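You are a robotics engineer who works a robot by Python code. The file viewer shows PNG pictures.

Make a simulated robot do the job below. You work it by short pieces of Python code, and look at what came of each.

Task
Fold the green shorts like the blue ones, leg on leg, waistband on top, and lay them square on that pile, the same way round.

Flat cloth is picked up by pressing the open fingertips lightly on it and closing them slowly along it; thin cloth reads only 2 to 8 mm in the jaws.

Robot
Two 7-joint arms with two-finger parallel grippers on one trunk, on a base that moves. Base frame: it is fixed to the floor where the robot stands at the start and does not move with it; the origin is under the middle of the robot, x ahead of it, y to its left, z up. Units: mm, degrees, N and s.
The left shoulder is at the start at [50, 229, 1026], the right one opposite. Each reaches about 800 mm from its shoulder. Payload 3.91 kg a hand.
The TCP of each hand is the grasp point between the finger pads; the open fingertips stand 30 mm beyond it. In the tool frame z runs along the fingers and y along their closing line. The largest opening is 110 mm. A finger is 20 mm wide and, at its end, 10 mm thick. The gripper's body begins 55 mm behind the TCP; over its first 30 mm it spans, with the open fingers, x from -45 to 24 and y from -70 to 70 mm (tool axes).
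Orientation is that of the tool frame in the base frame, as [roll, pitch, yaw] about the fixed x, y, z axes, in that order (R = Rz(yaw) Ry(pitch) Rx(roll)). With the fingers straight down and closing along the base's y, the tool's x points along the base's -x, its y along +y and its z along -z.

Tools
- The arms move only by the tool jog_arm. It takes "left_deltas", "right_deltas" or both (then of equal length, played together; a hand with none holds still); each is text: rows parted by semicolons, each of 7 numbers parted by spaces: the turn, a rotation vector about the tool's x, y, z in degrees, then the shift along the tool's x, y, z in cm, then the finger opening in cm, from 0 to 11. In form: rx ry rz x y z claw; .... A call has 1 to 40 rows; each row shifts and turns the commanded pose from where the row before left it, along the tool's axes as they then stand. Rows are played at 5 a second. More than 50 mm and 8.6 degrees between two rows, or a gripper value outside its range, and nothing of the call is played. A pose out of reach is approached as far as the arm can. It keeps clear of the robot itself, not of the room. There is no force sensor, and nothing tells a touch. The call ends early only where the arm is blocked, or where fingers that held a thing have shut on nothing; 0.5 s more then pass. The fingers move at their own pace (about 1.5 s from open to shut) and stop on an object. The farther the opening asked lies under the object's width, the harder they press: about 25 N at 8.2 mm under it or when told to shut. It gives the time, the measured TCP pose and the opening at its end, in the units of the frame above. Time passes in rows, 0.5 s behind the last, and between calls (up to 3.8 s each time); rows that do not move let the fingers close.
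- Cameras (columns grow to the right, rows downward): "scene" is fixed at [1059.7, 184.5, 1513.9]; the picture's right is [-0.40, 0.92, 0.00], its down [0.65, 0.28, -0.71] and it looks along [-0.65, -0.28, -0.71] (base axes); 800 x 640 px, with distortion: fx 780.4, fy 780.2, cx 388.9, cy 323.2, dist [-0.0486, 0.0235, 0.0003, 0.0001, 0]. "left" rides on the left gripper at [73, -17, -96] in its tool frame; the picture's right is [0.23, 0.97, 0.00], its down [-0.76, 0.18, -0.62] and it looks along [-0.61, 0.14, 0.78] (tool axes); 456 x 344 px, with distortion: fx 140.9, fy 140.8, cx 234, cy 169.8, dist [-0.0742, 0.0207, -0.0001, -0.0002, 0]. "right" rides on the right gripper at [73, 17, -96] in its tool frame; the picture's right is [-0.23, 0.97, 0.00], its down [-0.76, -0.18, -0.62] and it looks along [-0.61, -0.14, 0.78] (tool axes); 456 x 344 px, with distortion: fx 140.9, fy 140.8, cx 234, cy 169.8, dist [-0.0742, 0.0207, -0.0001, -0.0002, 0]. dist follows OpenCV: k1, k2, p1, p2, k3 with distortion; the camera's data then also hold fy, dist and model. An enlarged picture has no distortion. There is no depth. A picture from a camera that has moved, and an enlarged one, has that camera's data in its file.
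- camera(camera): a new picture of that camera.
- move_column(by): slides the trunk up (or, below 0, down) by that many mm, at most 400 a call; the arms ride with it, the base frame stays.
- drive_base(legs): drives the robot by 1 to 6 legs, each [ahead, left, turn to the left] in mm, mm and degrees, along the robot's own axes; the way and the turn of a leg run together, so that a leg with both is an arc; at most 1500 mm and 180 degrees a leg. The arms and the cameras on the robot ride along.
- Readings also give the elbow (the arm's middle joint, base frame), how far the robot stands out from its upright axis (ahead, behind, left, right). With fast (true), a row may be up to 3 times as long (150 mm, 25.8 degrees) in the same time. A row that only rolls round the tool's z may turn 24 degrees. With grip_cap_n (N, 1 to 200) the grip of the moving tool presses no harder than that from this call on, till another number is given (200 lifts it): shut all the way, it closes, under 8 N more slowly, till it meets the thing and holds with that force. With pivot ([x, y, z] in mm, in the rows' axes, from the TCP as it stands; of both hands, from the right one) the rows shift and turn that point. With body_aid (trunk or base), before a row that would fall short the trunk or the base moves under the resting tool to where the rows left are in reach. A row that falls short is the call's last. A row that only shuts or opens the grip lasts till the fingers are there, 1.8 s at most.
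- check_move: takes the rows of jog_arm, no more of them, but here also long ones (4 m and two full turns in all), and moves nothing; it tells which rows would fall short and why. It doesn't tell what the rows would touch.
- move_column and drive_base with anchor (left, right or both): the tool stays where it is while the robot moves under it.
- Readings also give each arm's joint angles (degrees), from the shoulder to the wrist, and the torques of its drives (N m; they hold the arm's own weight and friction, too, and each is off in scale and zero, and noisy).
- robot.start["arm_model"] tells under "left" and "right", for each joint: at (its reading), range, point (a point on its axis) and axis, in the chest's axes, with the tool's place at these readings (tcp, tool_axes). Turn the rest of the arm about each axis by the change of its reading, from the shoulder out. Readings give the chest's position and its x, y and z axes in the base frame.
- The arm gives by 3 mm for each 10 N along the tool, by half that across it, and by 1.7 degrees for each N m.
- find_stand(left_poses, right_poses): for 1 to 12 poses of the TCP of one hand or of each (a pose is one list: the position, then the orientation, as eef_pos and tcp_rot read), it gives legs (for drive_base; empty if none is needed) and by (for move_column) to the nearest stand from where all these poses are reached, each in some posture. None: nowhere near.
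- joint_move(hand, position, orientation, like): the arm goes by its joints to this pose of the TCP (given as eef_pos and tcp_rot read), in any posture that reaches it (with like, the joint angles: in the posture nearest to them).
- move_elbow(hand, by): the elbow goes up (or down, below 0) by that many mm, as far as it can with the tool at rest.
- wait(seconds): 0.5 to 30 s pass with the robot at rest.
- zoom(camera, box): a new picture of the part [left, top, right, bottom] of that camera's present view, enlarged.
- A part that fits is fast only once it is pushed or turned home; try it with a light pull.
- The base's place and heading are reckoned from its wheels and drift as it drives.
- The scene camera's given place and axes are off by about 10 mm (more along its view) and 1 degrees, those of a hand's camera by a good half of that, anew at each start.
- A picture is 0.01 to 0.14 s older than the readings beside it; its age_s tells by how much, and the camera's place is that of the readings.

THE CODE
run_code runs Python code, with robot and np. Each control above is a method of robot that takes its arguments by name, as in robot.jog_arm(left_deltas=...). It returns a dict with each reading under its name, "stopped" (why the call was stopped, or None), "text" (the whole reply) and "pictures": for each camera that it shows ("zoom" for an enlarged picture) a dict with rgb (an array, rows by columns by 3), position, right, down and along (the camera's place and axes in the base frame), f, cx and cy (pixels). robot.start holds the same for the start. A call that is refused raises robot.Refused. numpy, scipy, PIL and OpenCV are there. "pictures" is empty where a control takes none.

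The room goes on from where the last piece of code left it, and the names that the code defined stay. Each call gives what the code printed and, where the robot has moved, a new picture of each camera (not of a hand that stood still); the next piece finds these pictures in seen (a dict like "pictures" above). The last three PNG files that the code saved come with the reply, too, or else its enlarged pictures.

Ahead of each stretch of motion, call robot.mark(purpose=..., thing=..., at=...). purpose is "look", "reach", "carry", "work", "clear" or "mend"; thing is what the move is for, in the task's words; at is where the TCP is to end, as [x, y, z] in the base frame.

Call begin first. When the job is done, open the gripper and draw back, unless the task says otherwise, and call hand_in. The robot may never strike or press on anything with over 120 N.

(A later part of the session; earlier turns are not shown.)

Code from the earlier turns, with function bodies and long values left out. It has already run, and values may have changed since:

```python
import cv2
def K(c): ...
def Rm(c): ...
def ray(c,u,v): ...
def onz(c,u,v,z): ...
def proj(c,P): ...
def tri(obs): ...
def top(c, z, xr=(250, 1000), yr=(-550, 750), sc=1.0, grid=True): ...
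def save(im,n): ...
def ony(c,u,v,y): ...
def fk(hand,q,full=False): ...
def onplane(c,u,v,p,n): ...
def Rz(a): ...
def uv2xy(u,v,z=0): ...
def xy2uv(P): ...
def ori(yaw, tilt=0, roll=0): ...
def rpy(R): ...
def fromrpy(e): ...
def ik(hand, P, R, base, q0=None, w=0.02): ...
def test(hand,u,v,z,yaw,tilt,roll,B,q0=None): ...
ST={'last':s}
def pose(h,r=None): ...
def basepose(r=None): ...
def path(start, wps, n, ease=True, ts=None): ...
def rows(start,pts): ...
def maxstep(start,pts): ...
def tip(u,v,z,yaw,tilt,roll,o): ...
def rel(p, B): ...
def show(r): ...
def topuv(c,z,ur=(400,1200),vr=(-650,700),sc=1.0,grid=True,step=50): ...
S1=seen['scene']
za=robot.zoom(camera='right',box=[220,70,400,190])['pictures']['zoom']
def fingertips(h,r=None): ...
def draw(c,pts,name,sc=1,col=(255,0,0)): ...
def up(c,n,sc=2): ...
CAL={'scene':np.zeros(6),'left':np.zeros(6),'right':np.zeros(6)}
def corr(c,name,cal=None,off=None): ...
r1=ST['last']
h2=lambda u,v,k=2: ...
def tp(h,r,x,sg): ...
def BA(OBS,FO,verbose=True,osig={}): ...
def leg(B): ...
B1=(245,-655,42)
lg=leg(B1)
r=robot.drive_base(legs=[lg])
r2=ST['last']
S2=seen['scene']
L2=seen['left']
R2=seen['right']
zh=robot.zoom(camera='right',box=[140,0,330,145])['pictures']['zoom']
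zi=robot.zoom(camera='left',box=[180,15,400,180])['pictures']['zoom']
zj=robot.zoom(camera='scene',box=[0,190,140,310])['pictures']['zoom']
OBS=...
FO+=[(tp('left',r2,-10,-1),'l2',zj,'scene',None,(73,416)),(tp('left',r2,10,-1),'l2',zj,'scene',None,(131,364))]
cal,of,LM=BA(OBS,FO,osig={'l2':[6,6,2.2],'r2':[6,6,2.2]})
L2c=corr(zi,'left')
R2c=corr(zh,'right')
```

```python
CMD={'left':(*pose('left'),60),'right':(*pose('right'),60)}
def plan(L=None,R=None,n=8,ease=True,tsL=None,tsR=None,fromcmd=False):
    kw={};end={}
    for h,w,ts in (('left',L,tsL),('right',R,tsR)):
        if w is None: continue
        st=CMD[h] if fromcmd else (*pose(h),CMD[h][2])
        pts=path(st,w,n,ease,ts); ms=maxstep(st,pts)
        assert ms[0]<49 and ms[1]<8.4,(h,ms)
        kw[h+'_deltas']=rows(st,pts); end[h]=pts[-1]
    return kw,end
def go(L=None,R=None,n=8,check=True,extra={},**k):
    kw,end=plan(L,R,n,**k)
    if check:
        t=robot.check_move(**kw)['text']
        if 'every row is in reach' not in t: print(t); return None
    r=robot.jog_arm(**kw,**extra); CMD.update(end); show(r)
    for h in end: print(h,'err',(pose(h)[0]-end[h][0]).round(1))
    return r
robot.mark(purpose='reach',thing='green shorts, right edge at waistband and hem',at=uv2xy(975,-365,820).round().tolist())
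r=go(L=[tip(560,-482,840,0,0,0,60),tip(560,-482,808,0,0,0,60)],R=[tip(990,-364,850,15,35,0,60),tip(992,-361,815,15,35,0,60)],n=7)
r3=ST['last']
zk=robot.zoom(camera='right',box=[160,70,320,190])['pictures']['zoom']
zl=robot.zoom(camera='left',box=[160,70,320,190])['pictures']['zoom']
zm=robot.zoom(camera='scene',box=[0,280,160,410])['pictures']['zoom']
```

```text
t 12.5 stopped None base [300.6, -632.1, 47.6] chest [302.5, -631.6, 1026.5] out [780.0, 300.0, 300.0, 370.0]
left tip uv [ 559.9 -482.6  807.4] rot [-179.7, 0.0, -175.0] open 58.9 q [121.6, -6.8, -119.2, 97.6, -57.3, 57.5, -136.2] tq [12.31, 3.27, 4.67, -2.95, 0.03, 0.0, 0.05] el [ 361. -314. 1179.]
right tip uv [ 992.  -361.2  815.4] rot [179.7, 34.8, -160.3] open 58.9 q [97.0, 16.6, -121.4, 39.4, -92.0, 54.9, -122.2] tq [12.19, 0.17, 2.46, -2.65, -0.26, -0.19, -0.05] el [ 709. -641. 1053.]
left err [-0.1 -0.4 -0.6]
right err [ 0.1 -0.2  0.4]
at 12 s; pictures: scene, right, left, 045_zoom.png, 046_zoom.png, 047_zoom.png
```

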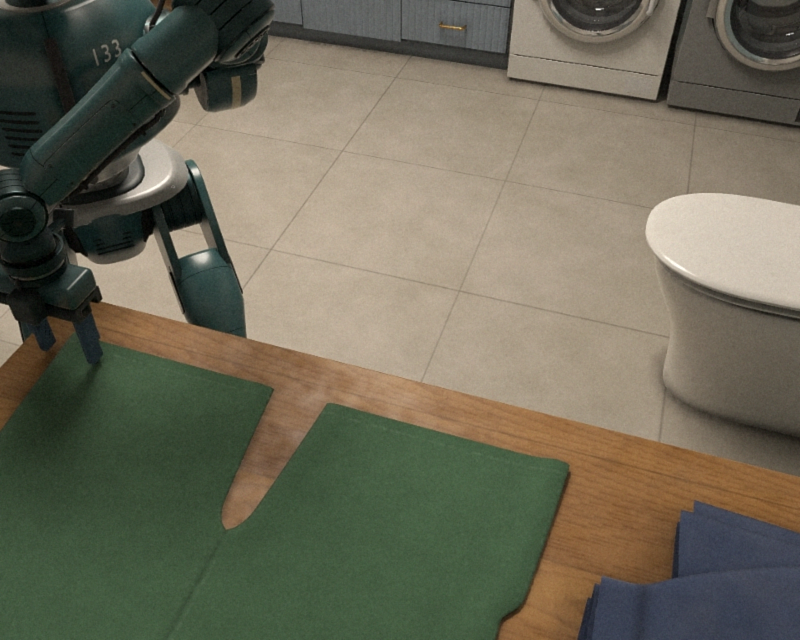

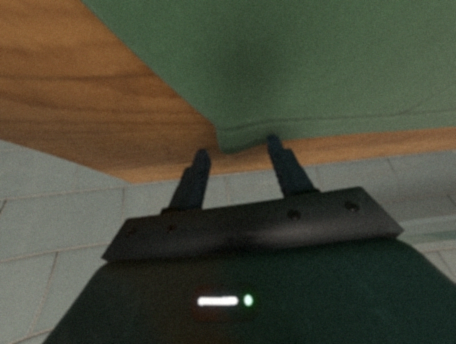

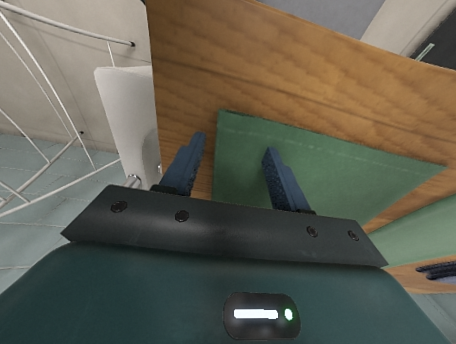

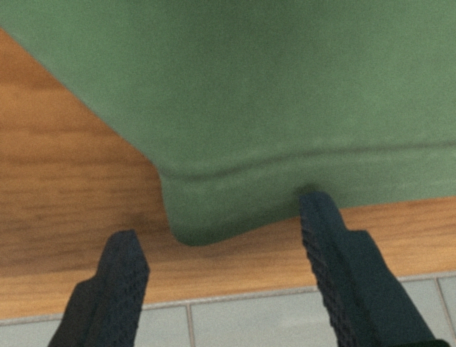

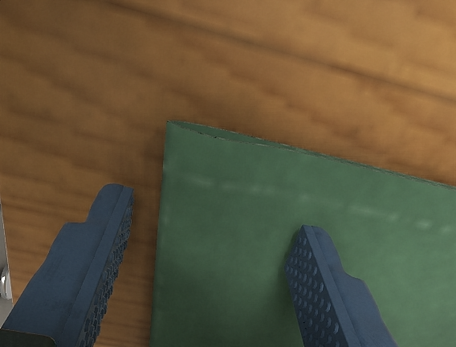

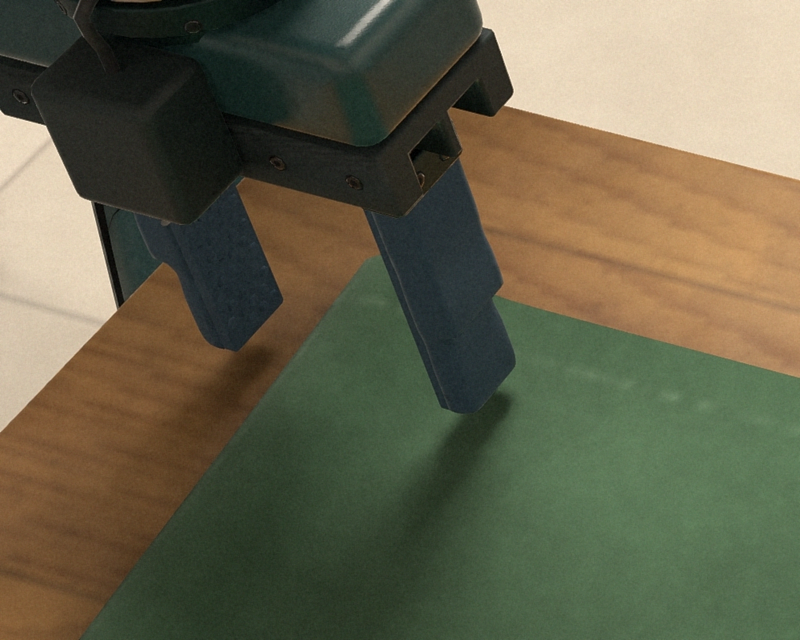

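```python
print('seam',[np.round(xy2uv(x),1) if i==0 else x for i,x in enumerate(tri([(corr(zh,'right'),*h2(495,245)),(corr(zk,'right'),160,170)]))])
print('corner',[np.round(xy2uv(x),1) if i==0 else x for i,x in enumerate(tri([(corr(zh,'right'),*h2(520,394)),(corr(zk,'right'),195,246)]))])
print('hem',[np.round(xy2uv(x),1) if i==0 else x for i,x in enumerate(tri([(corr(zi,'left'),*h2(221,1049-694)),(corr(zl,'left'),167,121)]))])
def force(h,ra,rb):
    q=np.array(rb[h+'_joint angles']);J=np.zeros((3,7));p0=fk(h,q)[0]
    for i in range(7):
        qq=q.copy();qq[i]+=.01;J[:,i]=(fk(h,qq)[0]-p0)/np.radians(.01)/1000
    dt=np.array(rb[h+'_joint torques'])-np.array(ra[h+'_joint torques'])
    return np.linalg.lstsq(J.T,-dt,rcond=None)[0].round(1)
r=go(L=[tip(560,-482,790,0,0,0,60)],R=[tip(992,-362,796,15,35,0,60)],n=4)
r4=ST['last'];print(force('left',r3,r4),force('right',r3,r4))
zk2=robot.zoom(camera='right',box=[160,70,320,190])['pictures']['zoom']
zl2=robot.zoom(camera='left',box=[160,70,320,190])['pictures']['zoom']
zm2=robot.zoom(camera='scene',box=[0,280,160,410])['pictures']['zoom']
```

```text
seam [array([ 969.3, -381.5,  800.9]), [0.4735519687593315, 0.4735519687592625]]
corner [array([1007.3, -369.4,  811.6]), [0.4256330876139575, 0.4256330876139306]]
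hem [array([ 527.7, -504.5,  806.8]), [0.5212790886030749, 0.5212790886028892]]
t 13.8 stopped None base [300.5, -632.1, 47.6] chest [301.1, -632.4, 1027.8] out [780.0, 300.0, 300.0, 370.0]
left tip uv [ 560.3 -482.   798.3] rot [178.8, 0.1, -174.9] open 58.9 q [121.5, -8.7, -120.8, 97.1, -57.9, 56.4, -135.4] tq [6.29, 0.81, 1.14, -1.03, 0.29, -0.52, 0.0] el [ 367. -321. 1178.]
right tip uv [ 992.  -361.4  803.6] rot [179.5, 35.9, -160.4] open 58.5 q [95.6, 16.5, -122.2, 39.6, -93.6, 52.8, -120.2] tq [7.41, -0.43, 1.18, -0.5, 0.26, 0.28, -0.16] el [ 709. -640. 1046.]
left err [ 0.3 -0.6  8.3]
right err [-0.4  0.3  7.3]
[-1.2  2.1 19.1] [ 2.3 -1.   6.5]
at 14 s; pictures: scene, right, left, 051_zoom.png, 052_zoom.png, 053_zoom.png
```

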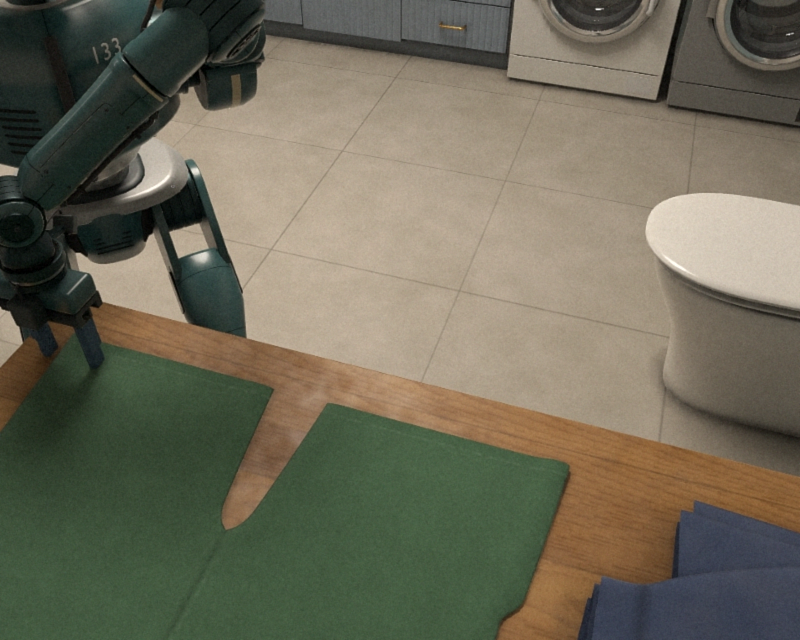

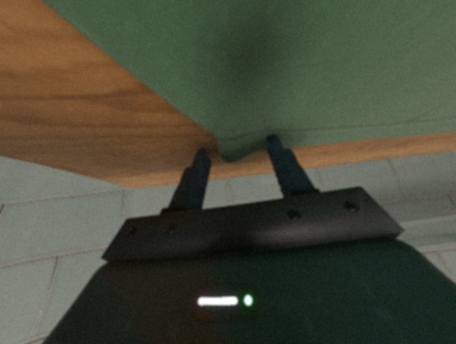

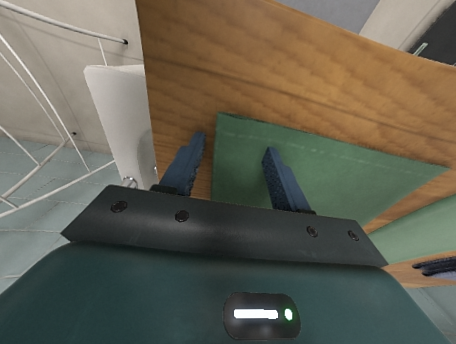

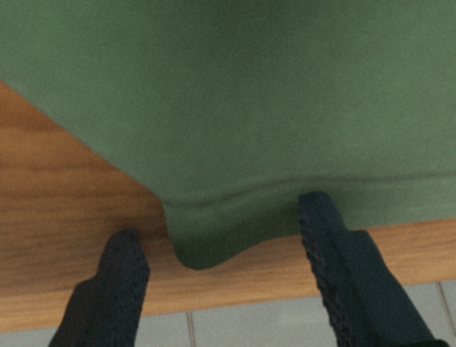

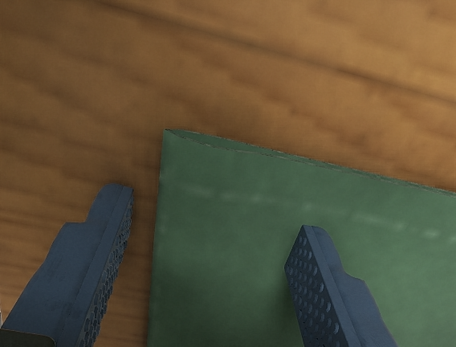

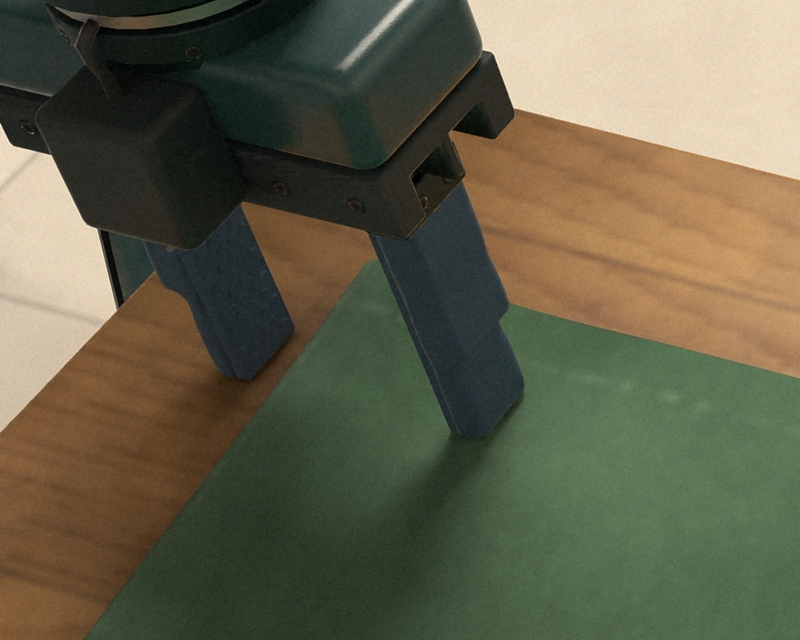

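```python
robot.mark(purpose='work',thing='pinch the right edge of the green shorts',at=uv2xy(972,-347,822).round().tolist())
r=go(L=[tip(560,-463,793,0,0,0,0)],R=[tip(987,-344,797,15,35,0,0)],n=10,ease=False,fromcmd=True)
r5=ST['last'];print(force('left',r3,r5),force('right',r3,r5))
zk2=robot.zoom(camera='right',box=[160,70,320,190])['pictures']['zoom']
zl2=robot.zoom(camera='left',box=[160,70,320,190])['pictures']['zoom']
zm2=robot.zoom(camera='scene',box=[0,280,160,410])['pictures']['zoom']
```

```text
t 16.0 stopped None base [300.6, -632.2, 47.6] chest [301.5, -632.4, 1027.6] out [770.0, 300.0, 300.0, 350.0]
left tip uv [ 561.2 -464.5  799.4] rot [179.5, 0.5, -175.1] open 6.8 q [120.9, -5.6, -121.5, 97.7, -58.7, 56.2, -137.6] tq [7.74, 2.38, 0.93, -0.85, -0.21, 0.42, -0.04] el [ 360. -306. 1176.]
right tip uv [ 987.2 -344.8  804. ] rot [-179.8, 35.9, -160.0] open 7.6 q [93.8, 12.2, -121.1, 33.2, -92.4, 54.1, -122.8] tq [7.52, -0.92, 1.19, -1.16, 0.36, 0.06, -0.1] el [ 698. -620. 1038.]
left err [ 1.1 -1.7  6.4]
right err [-0.2 -0.8  6.7]
[-0.8 -2.5 13.6] [-1.1 -1.1  7.2]
at 16 s; pictures: scene, right, left, 057_zoom.png, 058_zoom.png, 059_zoom.png
```

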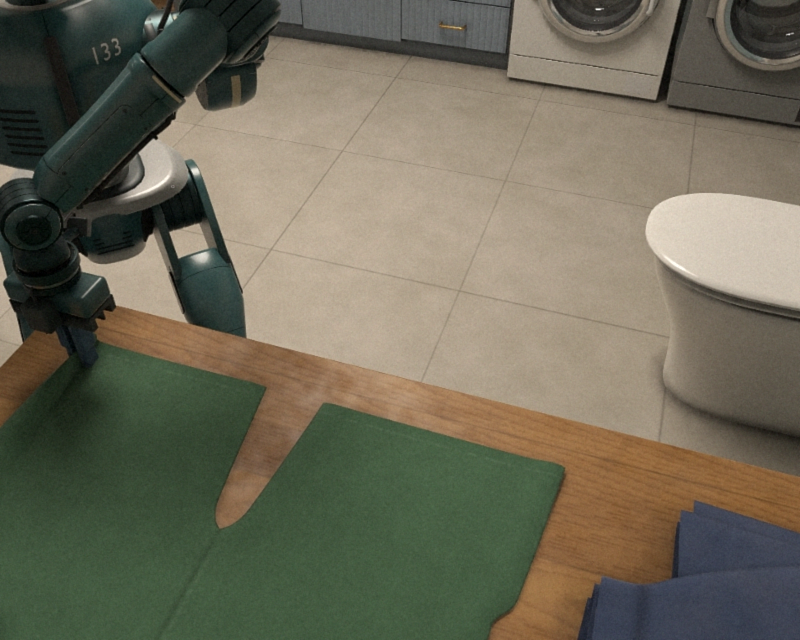

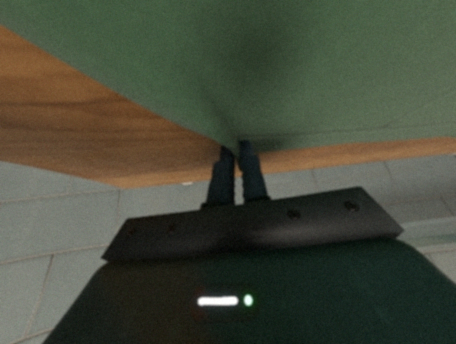

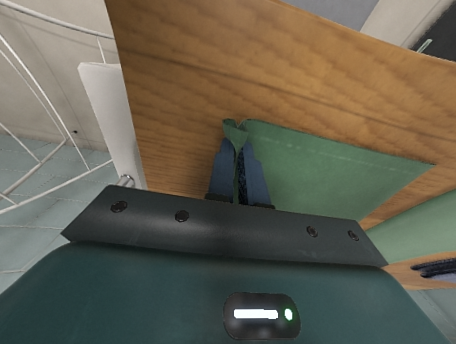

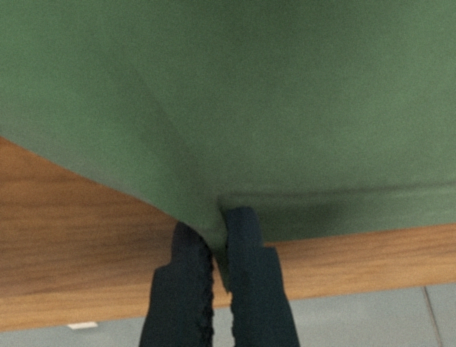

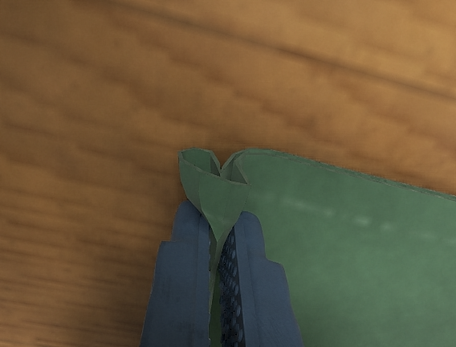

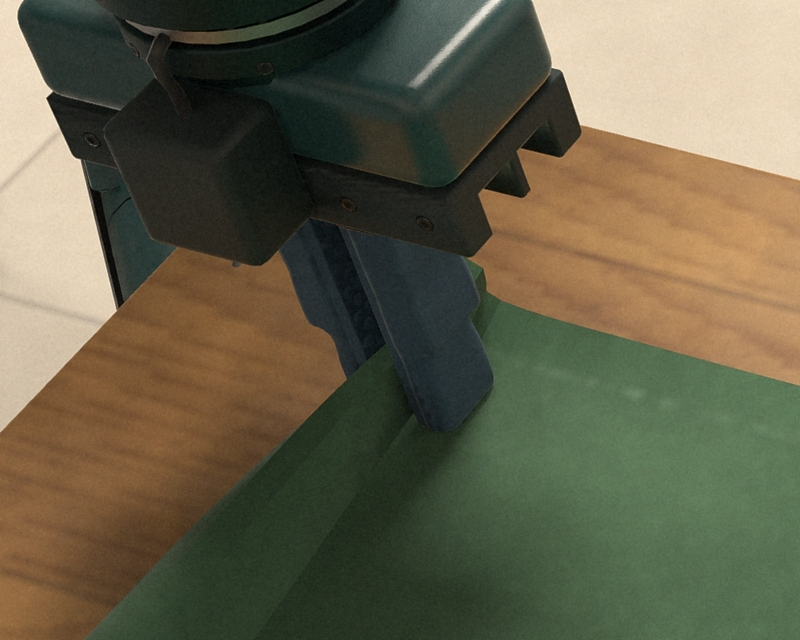

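```python
def inrobot(c,r):
    c=dict(c); b=r['robot x, y, heading']; M=Rz(-b[2])
    c['position']=M@(c['position']-np.array([b[0],b[1],0]))
    for k in ('right','down','along'): c[k]=M@c[k]
    return c
A=inrobot(corr(S1,'scene'),r1);Bc=inrobot(corr(S2,'scene'),r2)
print('133',tri([(A,591,57),(Bc,107,53)]))
print('bar low',tri([(A,524,153),(Bc,94,176)]))
print('screw',tri([(A,613,208),(Bc,154,194)]))
print('vent',tri([(A,534,238),(Bc,113,254)]))
S5=seen['scene'];R5=seen['right'];L5=seen['left']
save(np.vstack([topuv(corr(R5,'right'),799,ur=(850,1100),vr=(-550,200),sc=1.4),topuv(corr(S5,'scene'),799,ur=(450,850),vr=(-550,200),sc=1.4)]),'a.png')
def chk(L,R,n=None,ns=None):
    # L,R lists of poses (already robot-relative); from CMD
    kw={}
    for h,w in (('left',L),('right',R)):
        if w is None: continue
        pts=[];st=CMD[h]
        for i,p in enumerate(w):
            pts+=path(st,[p],(ns[i] if ns else n),False); st=p
        kw[h+'_deltas']=rows(CMD[h],pts)
    return robot.check_move(**kw)['text']
W1=tip(987,-275,910,15,40,27,0);H1=tip(560,-338,995,0,0,20,0)
print(chk([H1],[W1],n=8))
```

```text
133 (array([ 114.35060079,   59.16069947, 1062.95493792]), [0.9262040538282847, 0.9262040538283811])
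bar low (array([1.54665654e+02, 5.47406339e-02, 9.26789718e+02]), [6.814322501693225, 6.814322501693415])
screw (array([-248.86853477,  102.83203611,  607.47847496]), [0.6327971406398498, 0.6327971406398883])
vent (array([-59.2989981 ,  -6.21961705, 633.46320188]), [2.5834023002509894, 2.5834023002507474])
every row is in reach
at 16 s; pictures: scene, a.png
```

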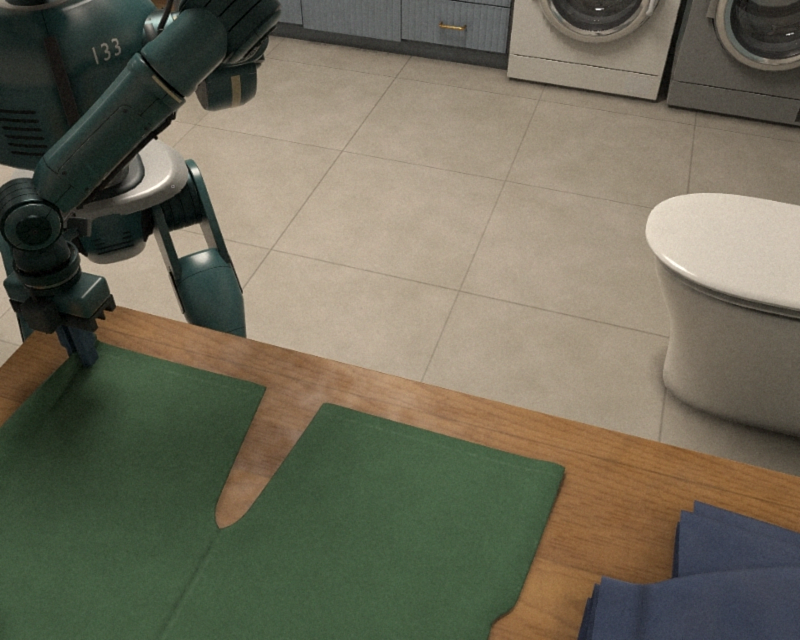

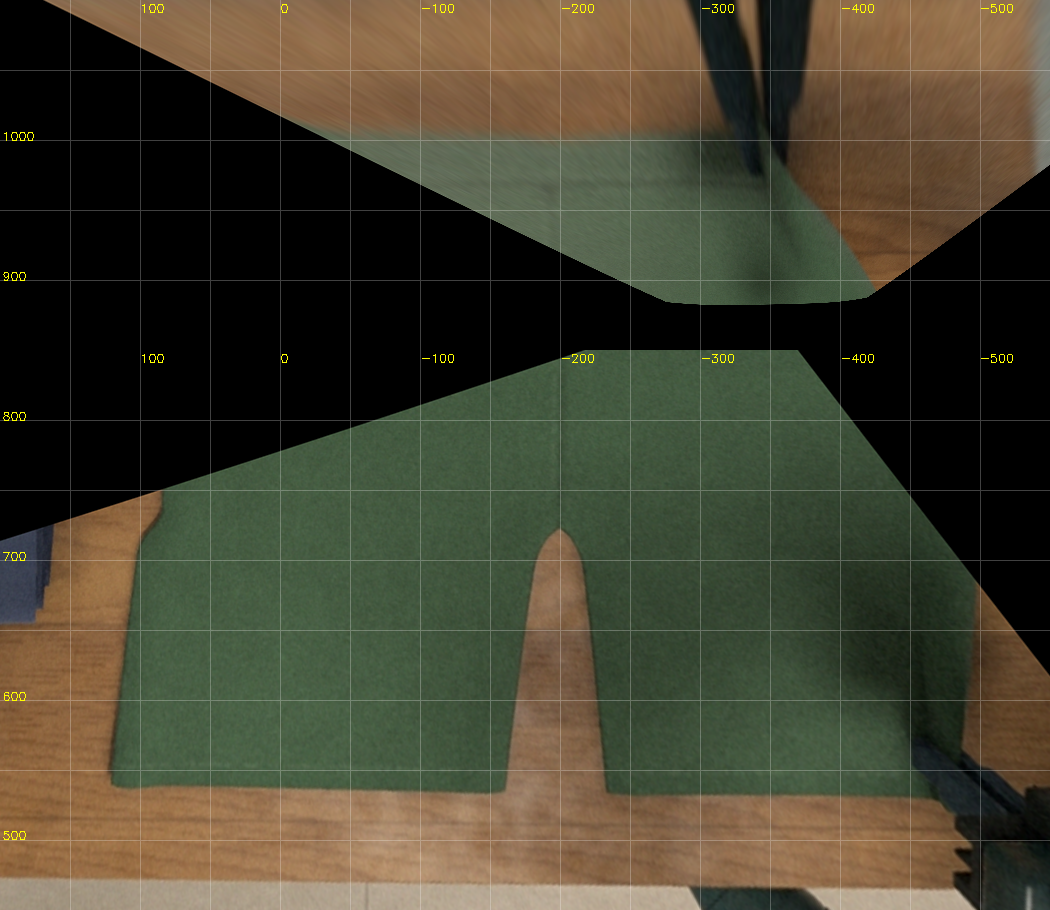

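```python
robot.mark(purpose='work',thing='fold the green shorts leg on leg',at=W1[0].round().tolist())
r=go(L=[tip(560,-445,840,0,0,5,0),H1],R=[tip(987,-334,825,15,36,6,0),W1],n=13,fromcmd=True,tsL=[0,.22,1],tsR=[0,.22,1])
```

```text
t 19.1 stopped None base [300.6, -632.1, 47.6] chest [302.8, -631.3, 1027.2] out [810.0, 300.0, 300.0, 360.0]
left tip uv [ 560.6 -339.   996.9] rot [159.6, 0.1, -175.2] open 3.4 q [139.9, 3.1, -117.8, 88.0, -56.2, 84.6, -154.4] tq [11.73, 2.86, 3.36, -4.73, -0.49, 0.2, 0.07] el [ 283. -314. 1259.]
right tip uv [ 985.8 -275.   908.8] rot [146.4, 35.1, 179.4] open 4.6 q [99.4, 15.7, -111.3, 36.1, -88.0, 42.3, -116.3] tq [12.45, 0.41, 2.66, -2.15, -0.26, -0.66, 0.01] el [ 704. -637. 1069.]
left err [ 0.6 -1.2  1.8]
right err [-1.2 -0.2 -1.3]
at 19 s; pictures: scene, right, left
```

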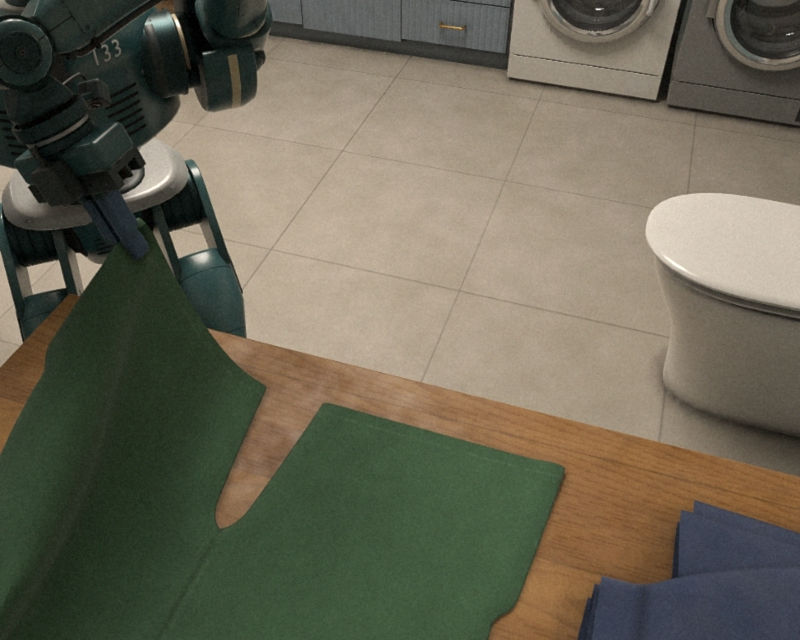

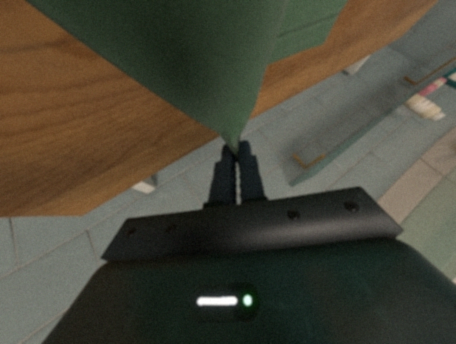

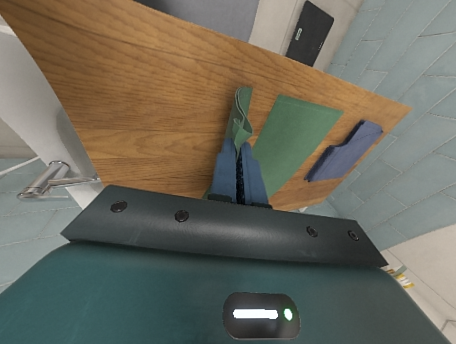

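```python
def curB():
    cb=basepose(); p=xy2uv([cb[0],cb[1],0]); return np.array([p[0],p[1],cb[2]-5])
def carry(p,Ba,Bb):
    a_=uv2xy(Ba[0],Ba[1]);b_=uv2xy(Bb[0],Bb[1]);M=Rz(Bb[2]-Ba[2]); return (M@(p[0]-a_)+b_,M@p[1],p[2])
def tipuv(p): return xy2uv(p[0]+30*p[1][:,2]).round(1)
B0=curB(); print(B0)
dth=-12; Wp=tipuv(CMD['right'])
d=Rz(dth)@np.array([B0[0]-Wp[0],B0[1]-Wp[1],0]); Bm=np.array([987+d[0],-118+d[1],B0[2]+dth]); print(Bm)
Wm=carry(CMD['right'],B0,Bm);Hm=carry(CMD['left'],B0,Bm);print(tipuv(Wm),tipuv(Hm))
B2=np.array([285,-85,4.])
Ls=[];Rs=[]
for t in (.25,.5,.75,1):
    Bt=Bm+(B2-Bm)*t; Ls.append(rel(Hm,Bt));Rs.append(rel(Wm,Bt))
H2=tip(561,62,812,0,0,-25,0);W2=tip(987,-48,815,0,36,-20,0)
Ls+=[rel(tip(561,10,910,0,0,-15,0),B2),rel(H2,B2)];Rs+=[rel(tip(987,-75,870,0,37,-8,0),B2),rel(W2,B2)]
print(chk(Ls,Rs,n=5))
zz=robot.zoom(camera='scene',box=[0,200,400,640])
zz=robot.zoom(camera='left',box=[200,60,400,210])
```

```text
[ 244.36498126 -655.89368493   42.6       ]
[ 181.40108814 -336.16774164   30.6       ]
[ 987. -118.  910.] [556.2 -90.8 995. ]
every row is in reach
at 20 s; pictures: scene, 067_zoom.png, 068_zoom.png
```

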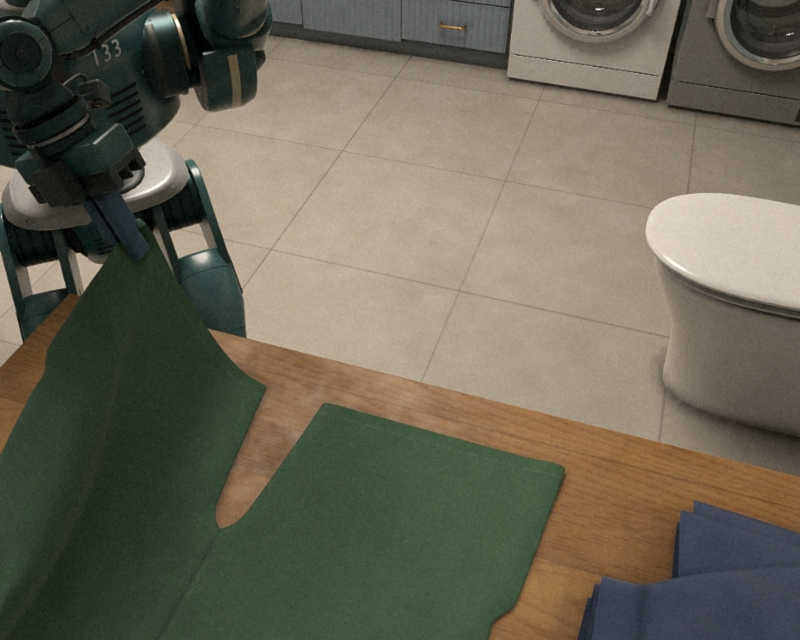

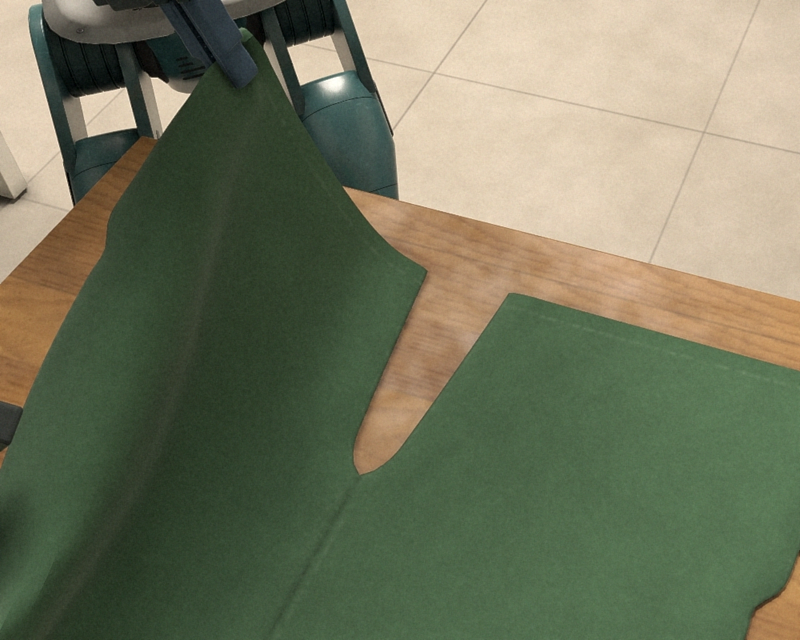

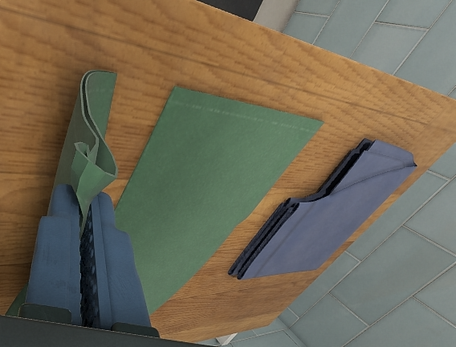

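```python
def drive(B,anchor=None):
    Ba=curB(); lg=leg(B); print(lg)
    r=robot.drive_base(legs=[lg],**({'anchor':anchor} if anchor else {})); show(r)
    Bb=curB(); print('B',Bb.round(1))
    for h in ('left','right'):
        if anchor not in (h,'both'): CMD[h]=carry(CMD[h],Ba,Bb)
        print(h,'cmd-meas',(CMD[h][0]-pose(h)[0]).round(1))
    return r
robot.mark(purpose='work',thing='fold the green shorts leg on leg',at=Wm[0].round().tolist())
r=drive(Bm)
```

```text
[140.3, 294.8, -12.0]
t 23.4 stopped None base [212.3, -321.7, 35.7] chest [211.5, -318.6, 1026.9] out [810.0, 300.0, 300.0, 360.0]
left tip uv [555.6 -91.  996.2] rot [159.6, 0.1, 172.9] open 3.4 q [139.8, 3.1, -117.9, 88.0, -56.3, 84.5, -154.3] tq [11.67, 3.11, 3.43, -5.09, -0.38, 0.33, 0.03] el [ 290.   -8. 1258.]
right tip uv [ 984.7 -116.   909. ] rot [146.4, 35.2, 167.6] open 4.6 q [99.4, 15.8, -111.3, 36.2, -88.0, 42.3, -116.3] tq [12.22, 0.21, 2.86, -2.2, -0.15, -0.69, -0.04] el [ 634. -413. 1070.]
B [ 183.5 -339.    30.7]
left cmd-meas [ 2.5 -1.6 -1.1]
right cmd-meas [ 4.3 -2.9  1.1]
at 23 s; pictures: scene, right, left
```

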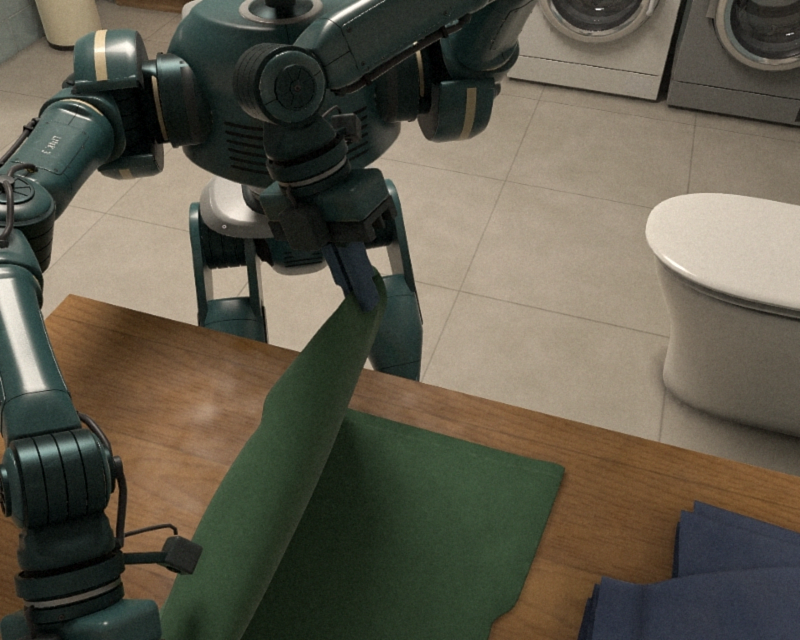

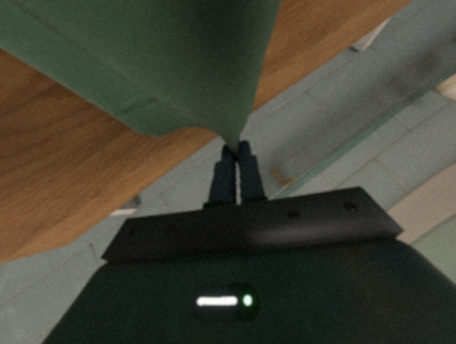

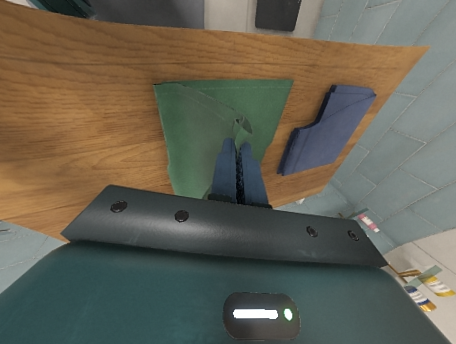

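```python
zz=robot.zoom(camera='left',box=[130,60,330,210])
L6=seen['left']
robot.mark(purpose='work',thing='fold the green shorts leg on leg',at=CMD['right'][0].round().tolist())
r=drive(B2,'both')
zz=robot.zoom(camera='left',box=[130,60,330,210])
```

```text
[174.2, 214.1, -26.7]
t 32.4 stopped stopped in leg 1: the robot was blocked (the scanner: something stands in the base's way); the commanded pose is now the measured one base [280.2, -79.0, 9.8] chest [283.2, -78.0, 1026.9] out [710.0, 300.0, 300.0, 420.0]
left tip uv [555.8 -99.2 995.9] rot [159.7, 0.2, 172.4] open 3.4 q [152.9, -4.6, -109.0, 100.5, -35.6, 86.1, -115.8] tq [7.46, 5.44, 2.36, -4.79, 0.0, 0.39, -0.01] el [ 454.   99. 1298.]
right tip uv [ 984.2 -128.6  908.5] rot [146.4, 35.4, 167.1] open 4.6 q [105.3, 25.9, -110.4, 72.7, -93.2, 37.4, -113.8] tq [11.08, -0.28, 5.09, -2.04, -0.14, -0.64, -0.02] el [ 633. -421. 1096.]
B [ 272.2 -103.1    4.8]
left cmd-meas [ 1.7  6.5 -0.8]
right cmd-meas [3.9 9.5 1.6]
at 32 s; pictures: scene, right, left, 072_zoom.png, 074_zoom.png
```

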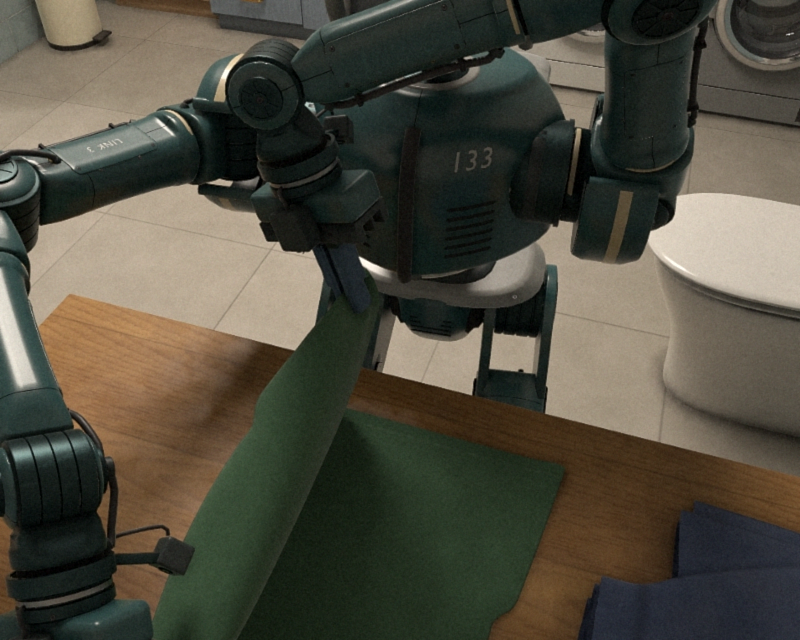

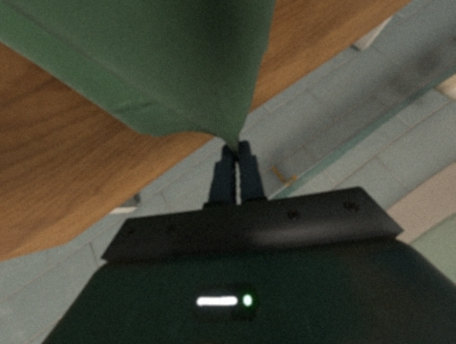

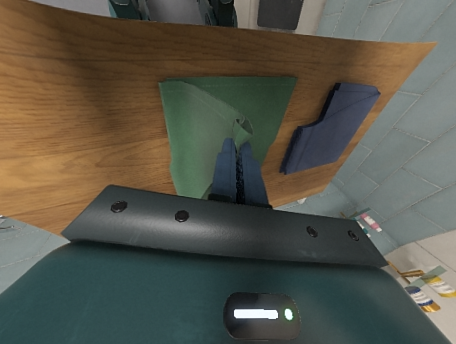

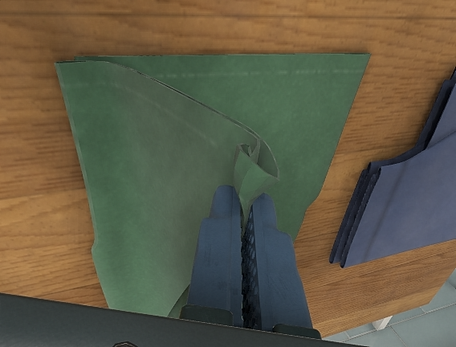

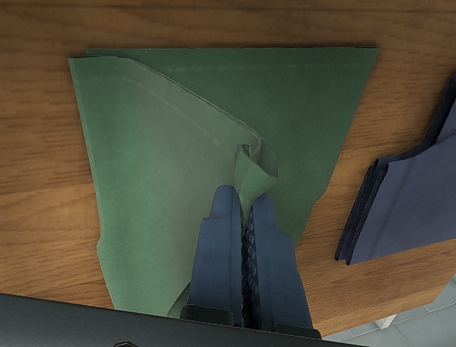

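```python
CMD={'left':(*pose('left'),0),'right':(*pose('right'),0)}
r7=ST['last'];S7=seen['scene'];L7=seen['left'];R7=seen['right']
ZL7=zz['pictures']['zoom']
zs=robot.zoom(camera='scene',box=[280,220,420,340])['pictures']['zoom']
draw(corr(zs,'scene'),[tp('left',r7,x,sg) for x in (-10,10) for sg in (-1,1)],'a.png')
save(np.vstack([topuv(corr(L7,'left'),799,ur=(450,1100),vr=(-350,650),sc=1.0)]),'b.png')
save(np.vstack([topuv(corr(R7,'right'),799,ur=(850,1200),vr=(-450,300),sc=1.4),topuv(corr(S7,'scene'),799,ur=(450,850),vr=(-450,300),sc=1.4)]),'c.png')
k=corr(ZL7,'left')
print('HLo',xy2uv(onz(k,377,47,800)),'HLi',xy2uv(onz(k,85,48,798)),'HRi',xy2uv(onz(k,68,58,800)),'B1',xy2uv(onz(k,388,163,817)),'B4',xy2uv(onz(k,352,265,816)))
```

```text
HLo [531.40002925 121.49189277 800.        ] HLi [ 524.17646605 -156.30286238  798.        ] HRi [ 529.90689396 -170.24147421  800.        ] B1 [659.23274785 178.79336338 817.        ] B4 [855.88075083 188.85527678 816.        ]
at 32 s; pictures: a.png, b.png, c.png
```

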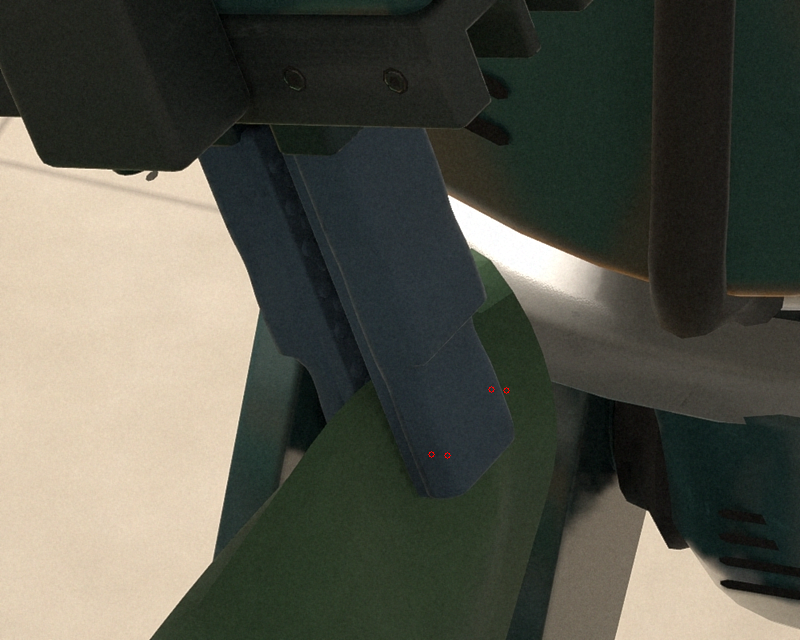

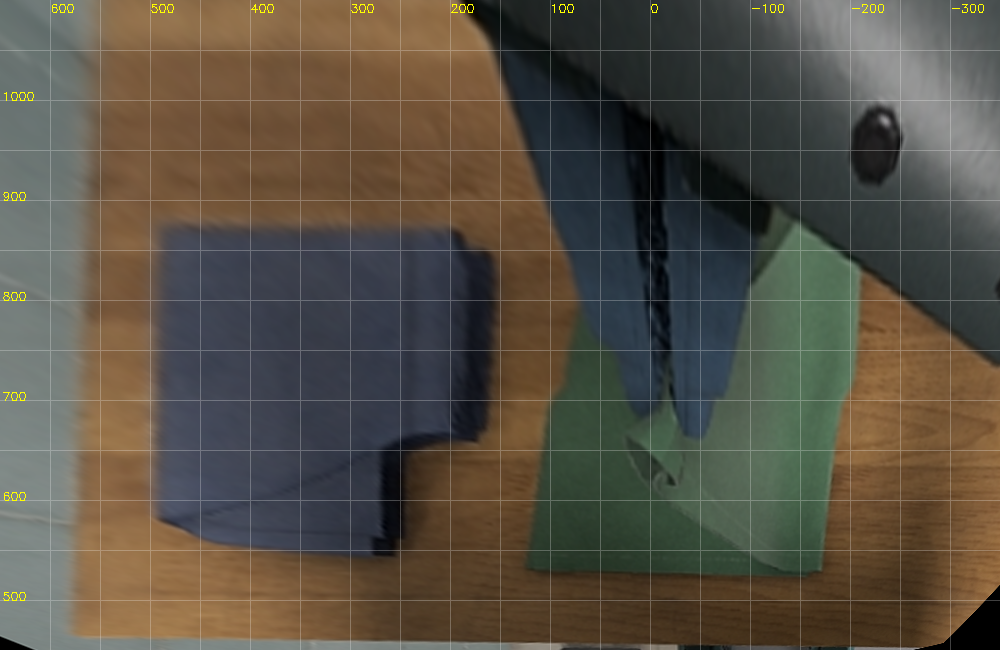

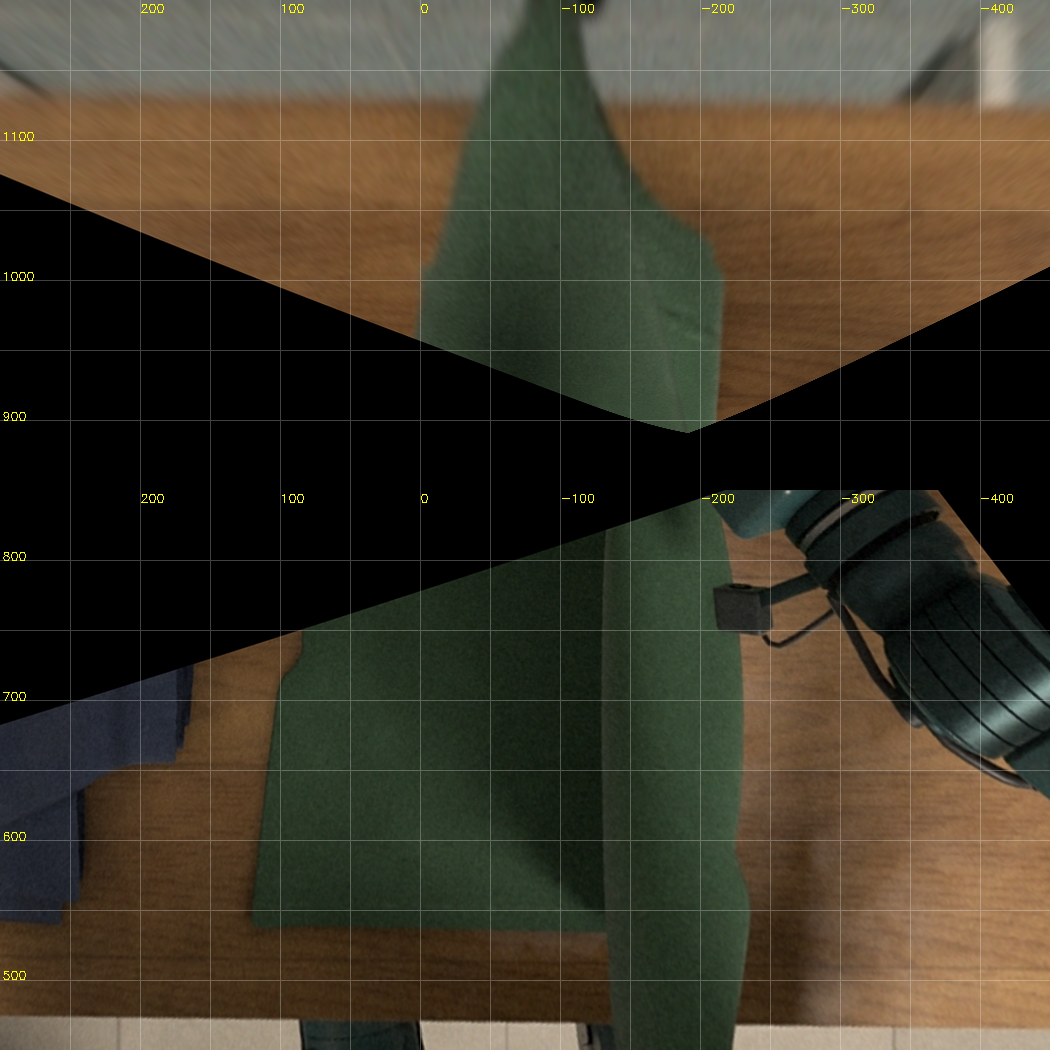

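```python
def low(p,h):
    P,R,o=p; sy=1 if h=='right' else -1
    pts=[[x,y,-55] for x in (-45,24) for y in (-70,70)]+[[73+dx,sy*17+dy,-96+dz] for dx in (-15,20) for dy in (-16,16) for dz in (-20,10)]
    return round(min((P+R@np.array(q))[2] for q in pts),1)
H2=tip(555,66,815,0,0,-30,0);W2=tip(984,-49,818,6,39,-24,0)
Hi=tip(555,20,905,0,0,-32,0);Wi=tip(984,-76,868,6,40,-26,0)
print(low(H2,'left'),low(W2,'right'),chk([Hi,H2],[Wi,W2],n=8))
robot.mark(purpose='work',thing='fold the green shorts leg on leg',at=W2[0].round().tolist())
r=go(L=[Hi],R=[Wi],n=11,fromcmd=True)
```

```text
853.6 833.5 every row is in reach
t 35.1 stopped None base [280.2, -79.0, 9.8] chest [283.2, -78.3, 1027.1] out [720.0, 300.0, 550.0, 300.0]
left tip uv [555.1  19.2 904.9] rot [-148.2, 0.2, -175.4] open 3.4 q [136.9, 58.0, -125.5, 137.6, -52.6, 49.6, -123.3] tq [8.05, -4.03, 4.95, -2.55, 0.59, -0.24, 0.11] el [ 414.  395. 1149.]
right tip uv [983.7 -76.3 868.2] rot [-147.6, 35.2, -148.9] open 4.6 q [103.1, -9.9, -125.2, 44.2, -101.6, 66.7, -128.9] tq [11.81, 1.62, 2.29, -3.78, -0.7, -0.11, -0.06] el [ 635. -231. 1084.]
left err [ 0.2 -0.8 -0. ]
right err [-0.2 -0.4  0.2]
at 35 s; pictures: scene, right, left
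```

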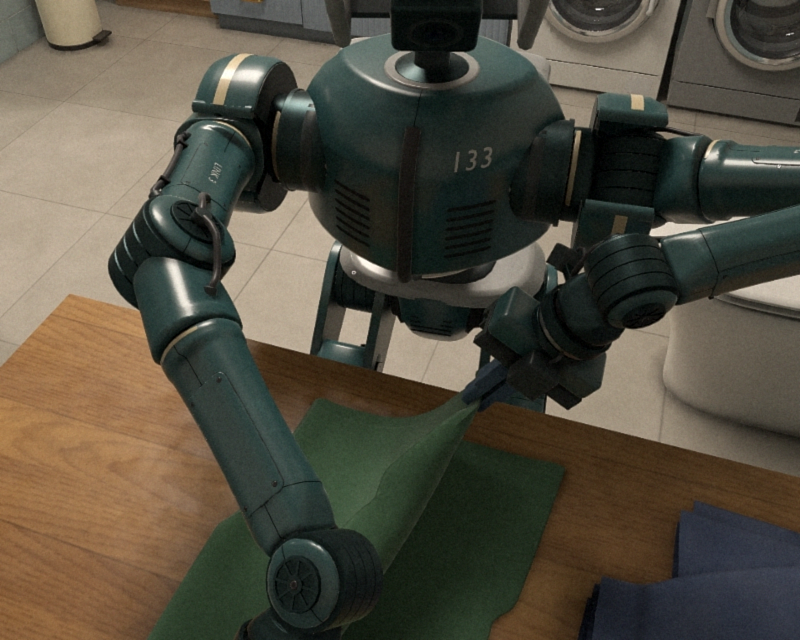

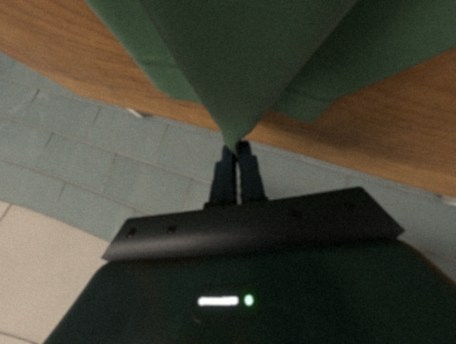

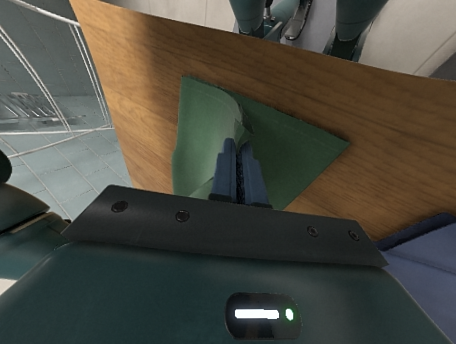

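```python
r8=ST['last'];S8=seen['scene'];L8=seen['left'];R8=seen['right']
z8=robot.zoom(camera='scene',box=[240,370,580,640])['pictures']['zoom']
z8l=robot.zoom(camera='left',box=[160,60,360,210])['pictures']['zoom']
z8r=robot.zoom(camera='right',box=[90,0,370,180])['pictures']['zoom']
```

```text
at 36 s; pictures: 081_zoom.png, 082_zoom.png, 083_zoom.png
```

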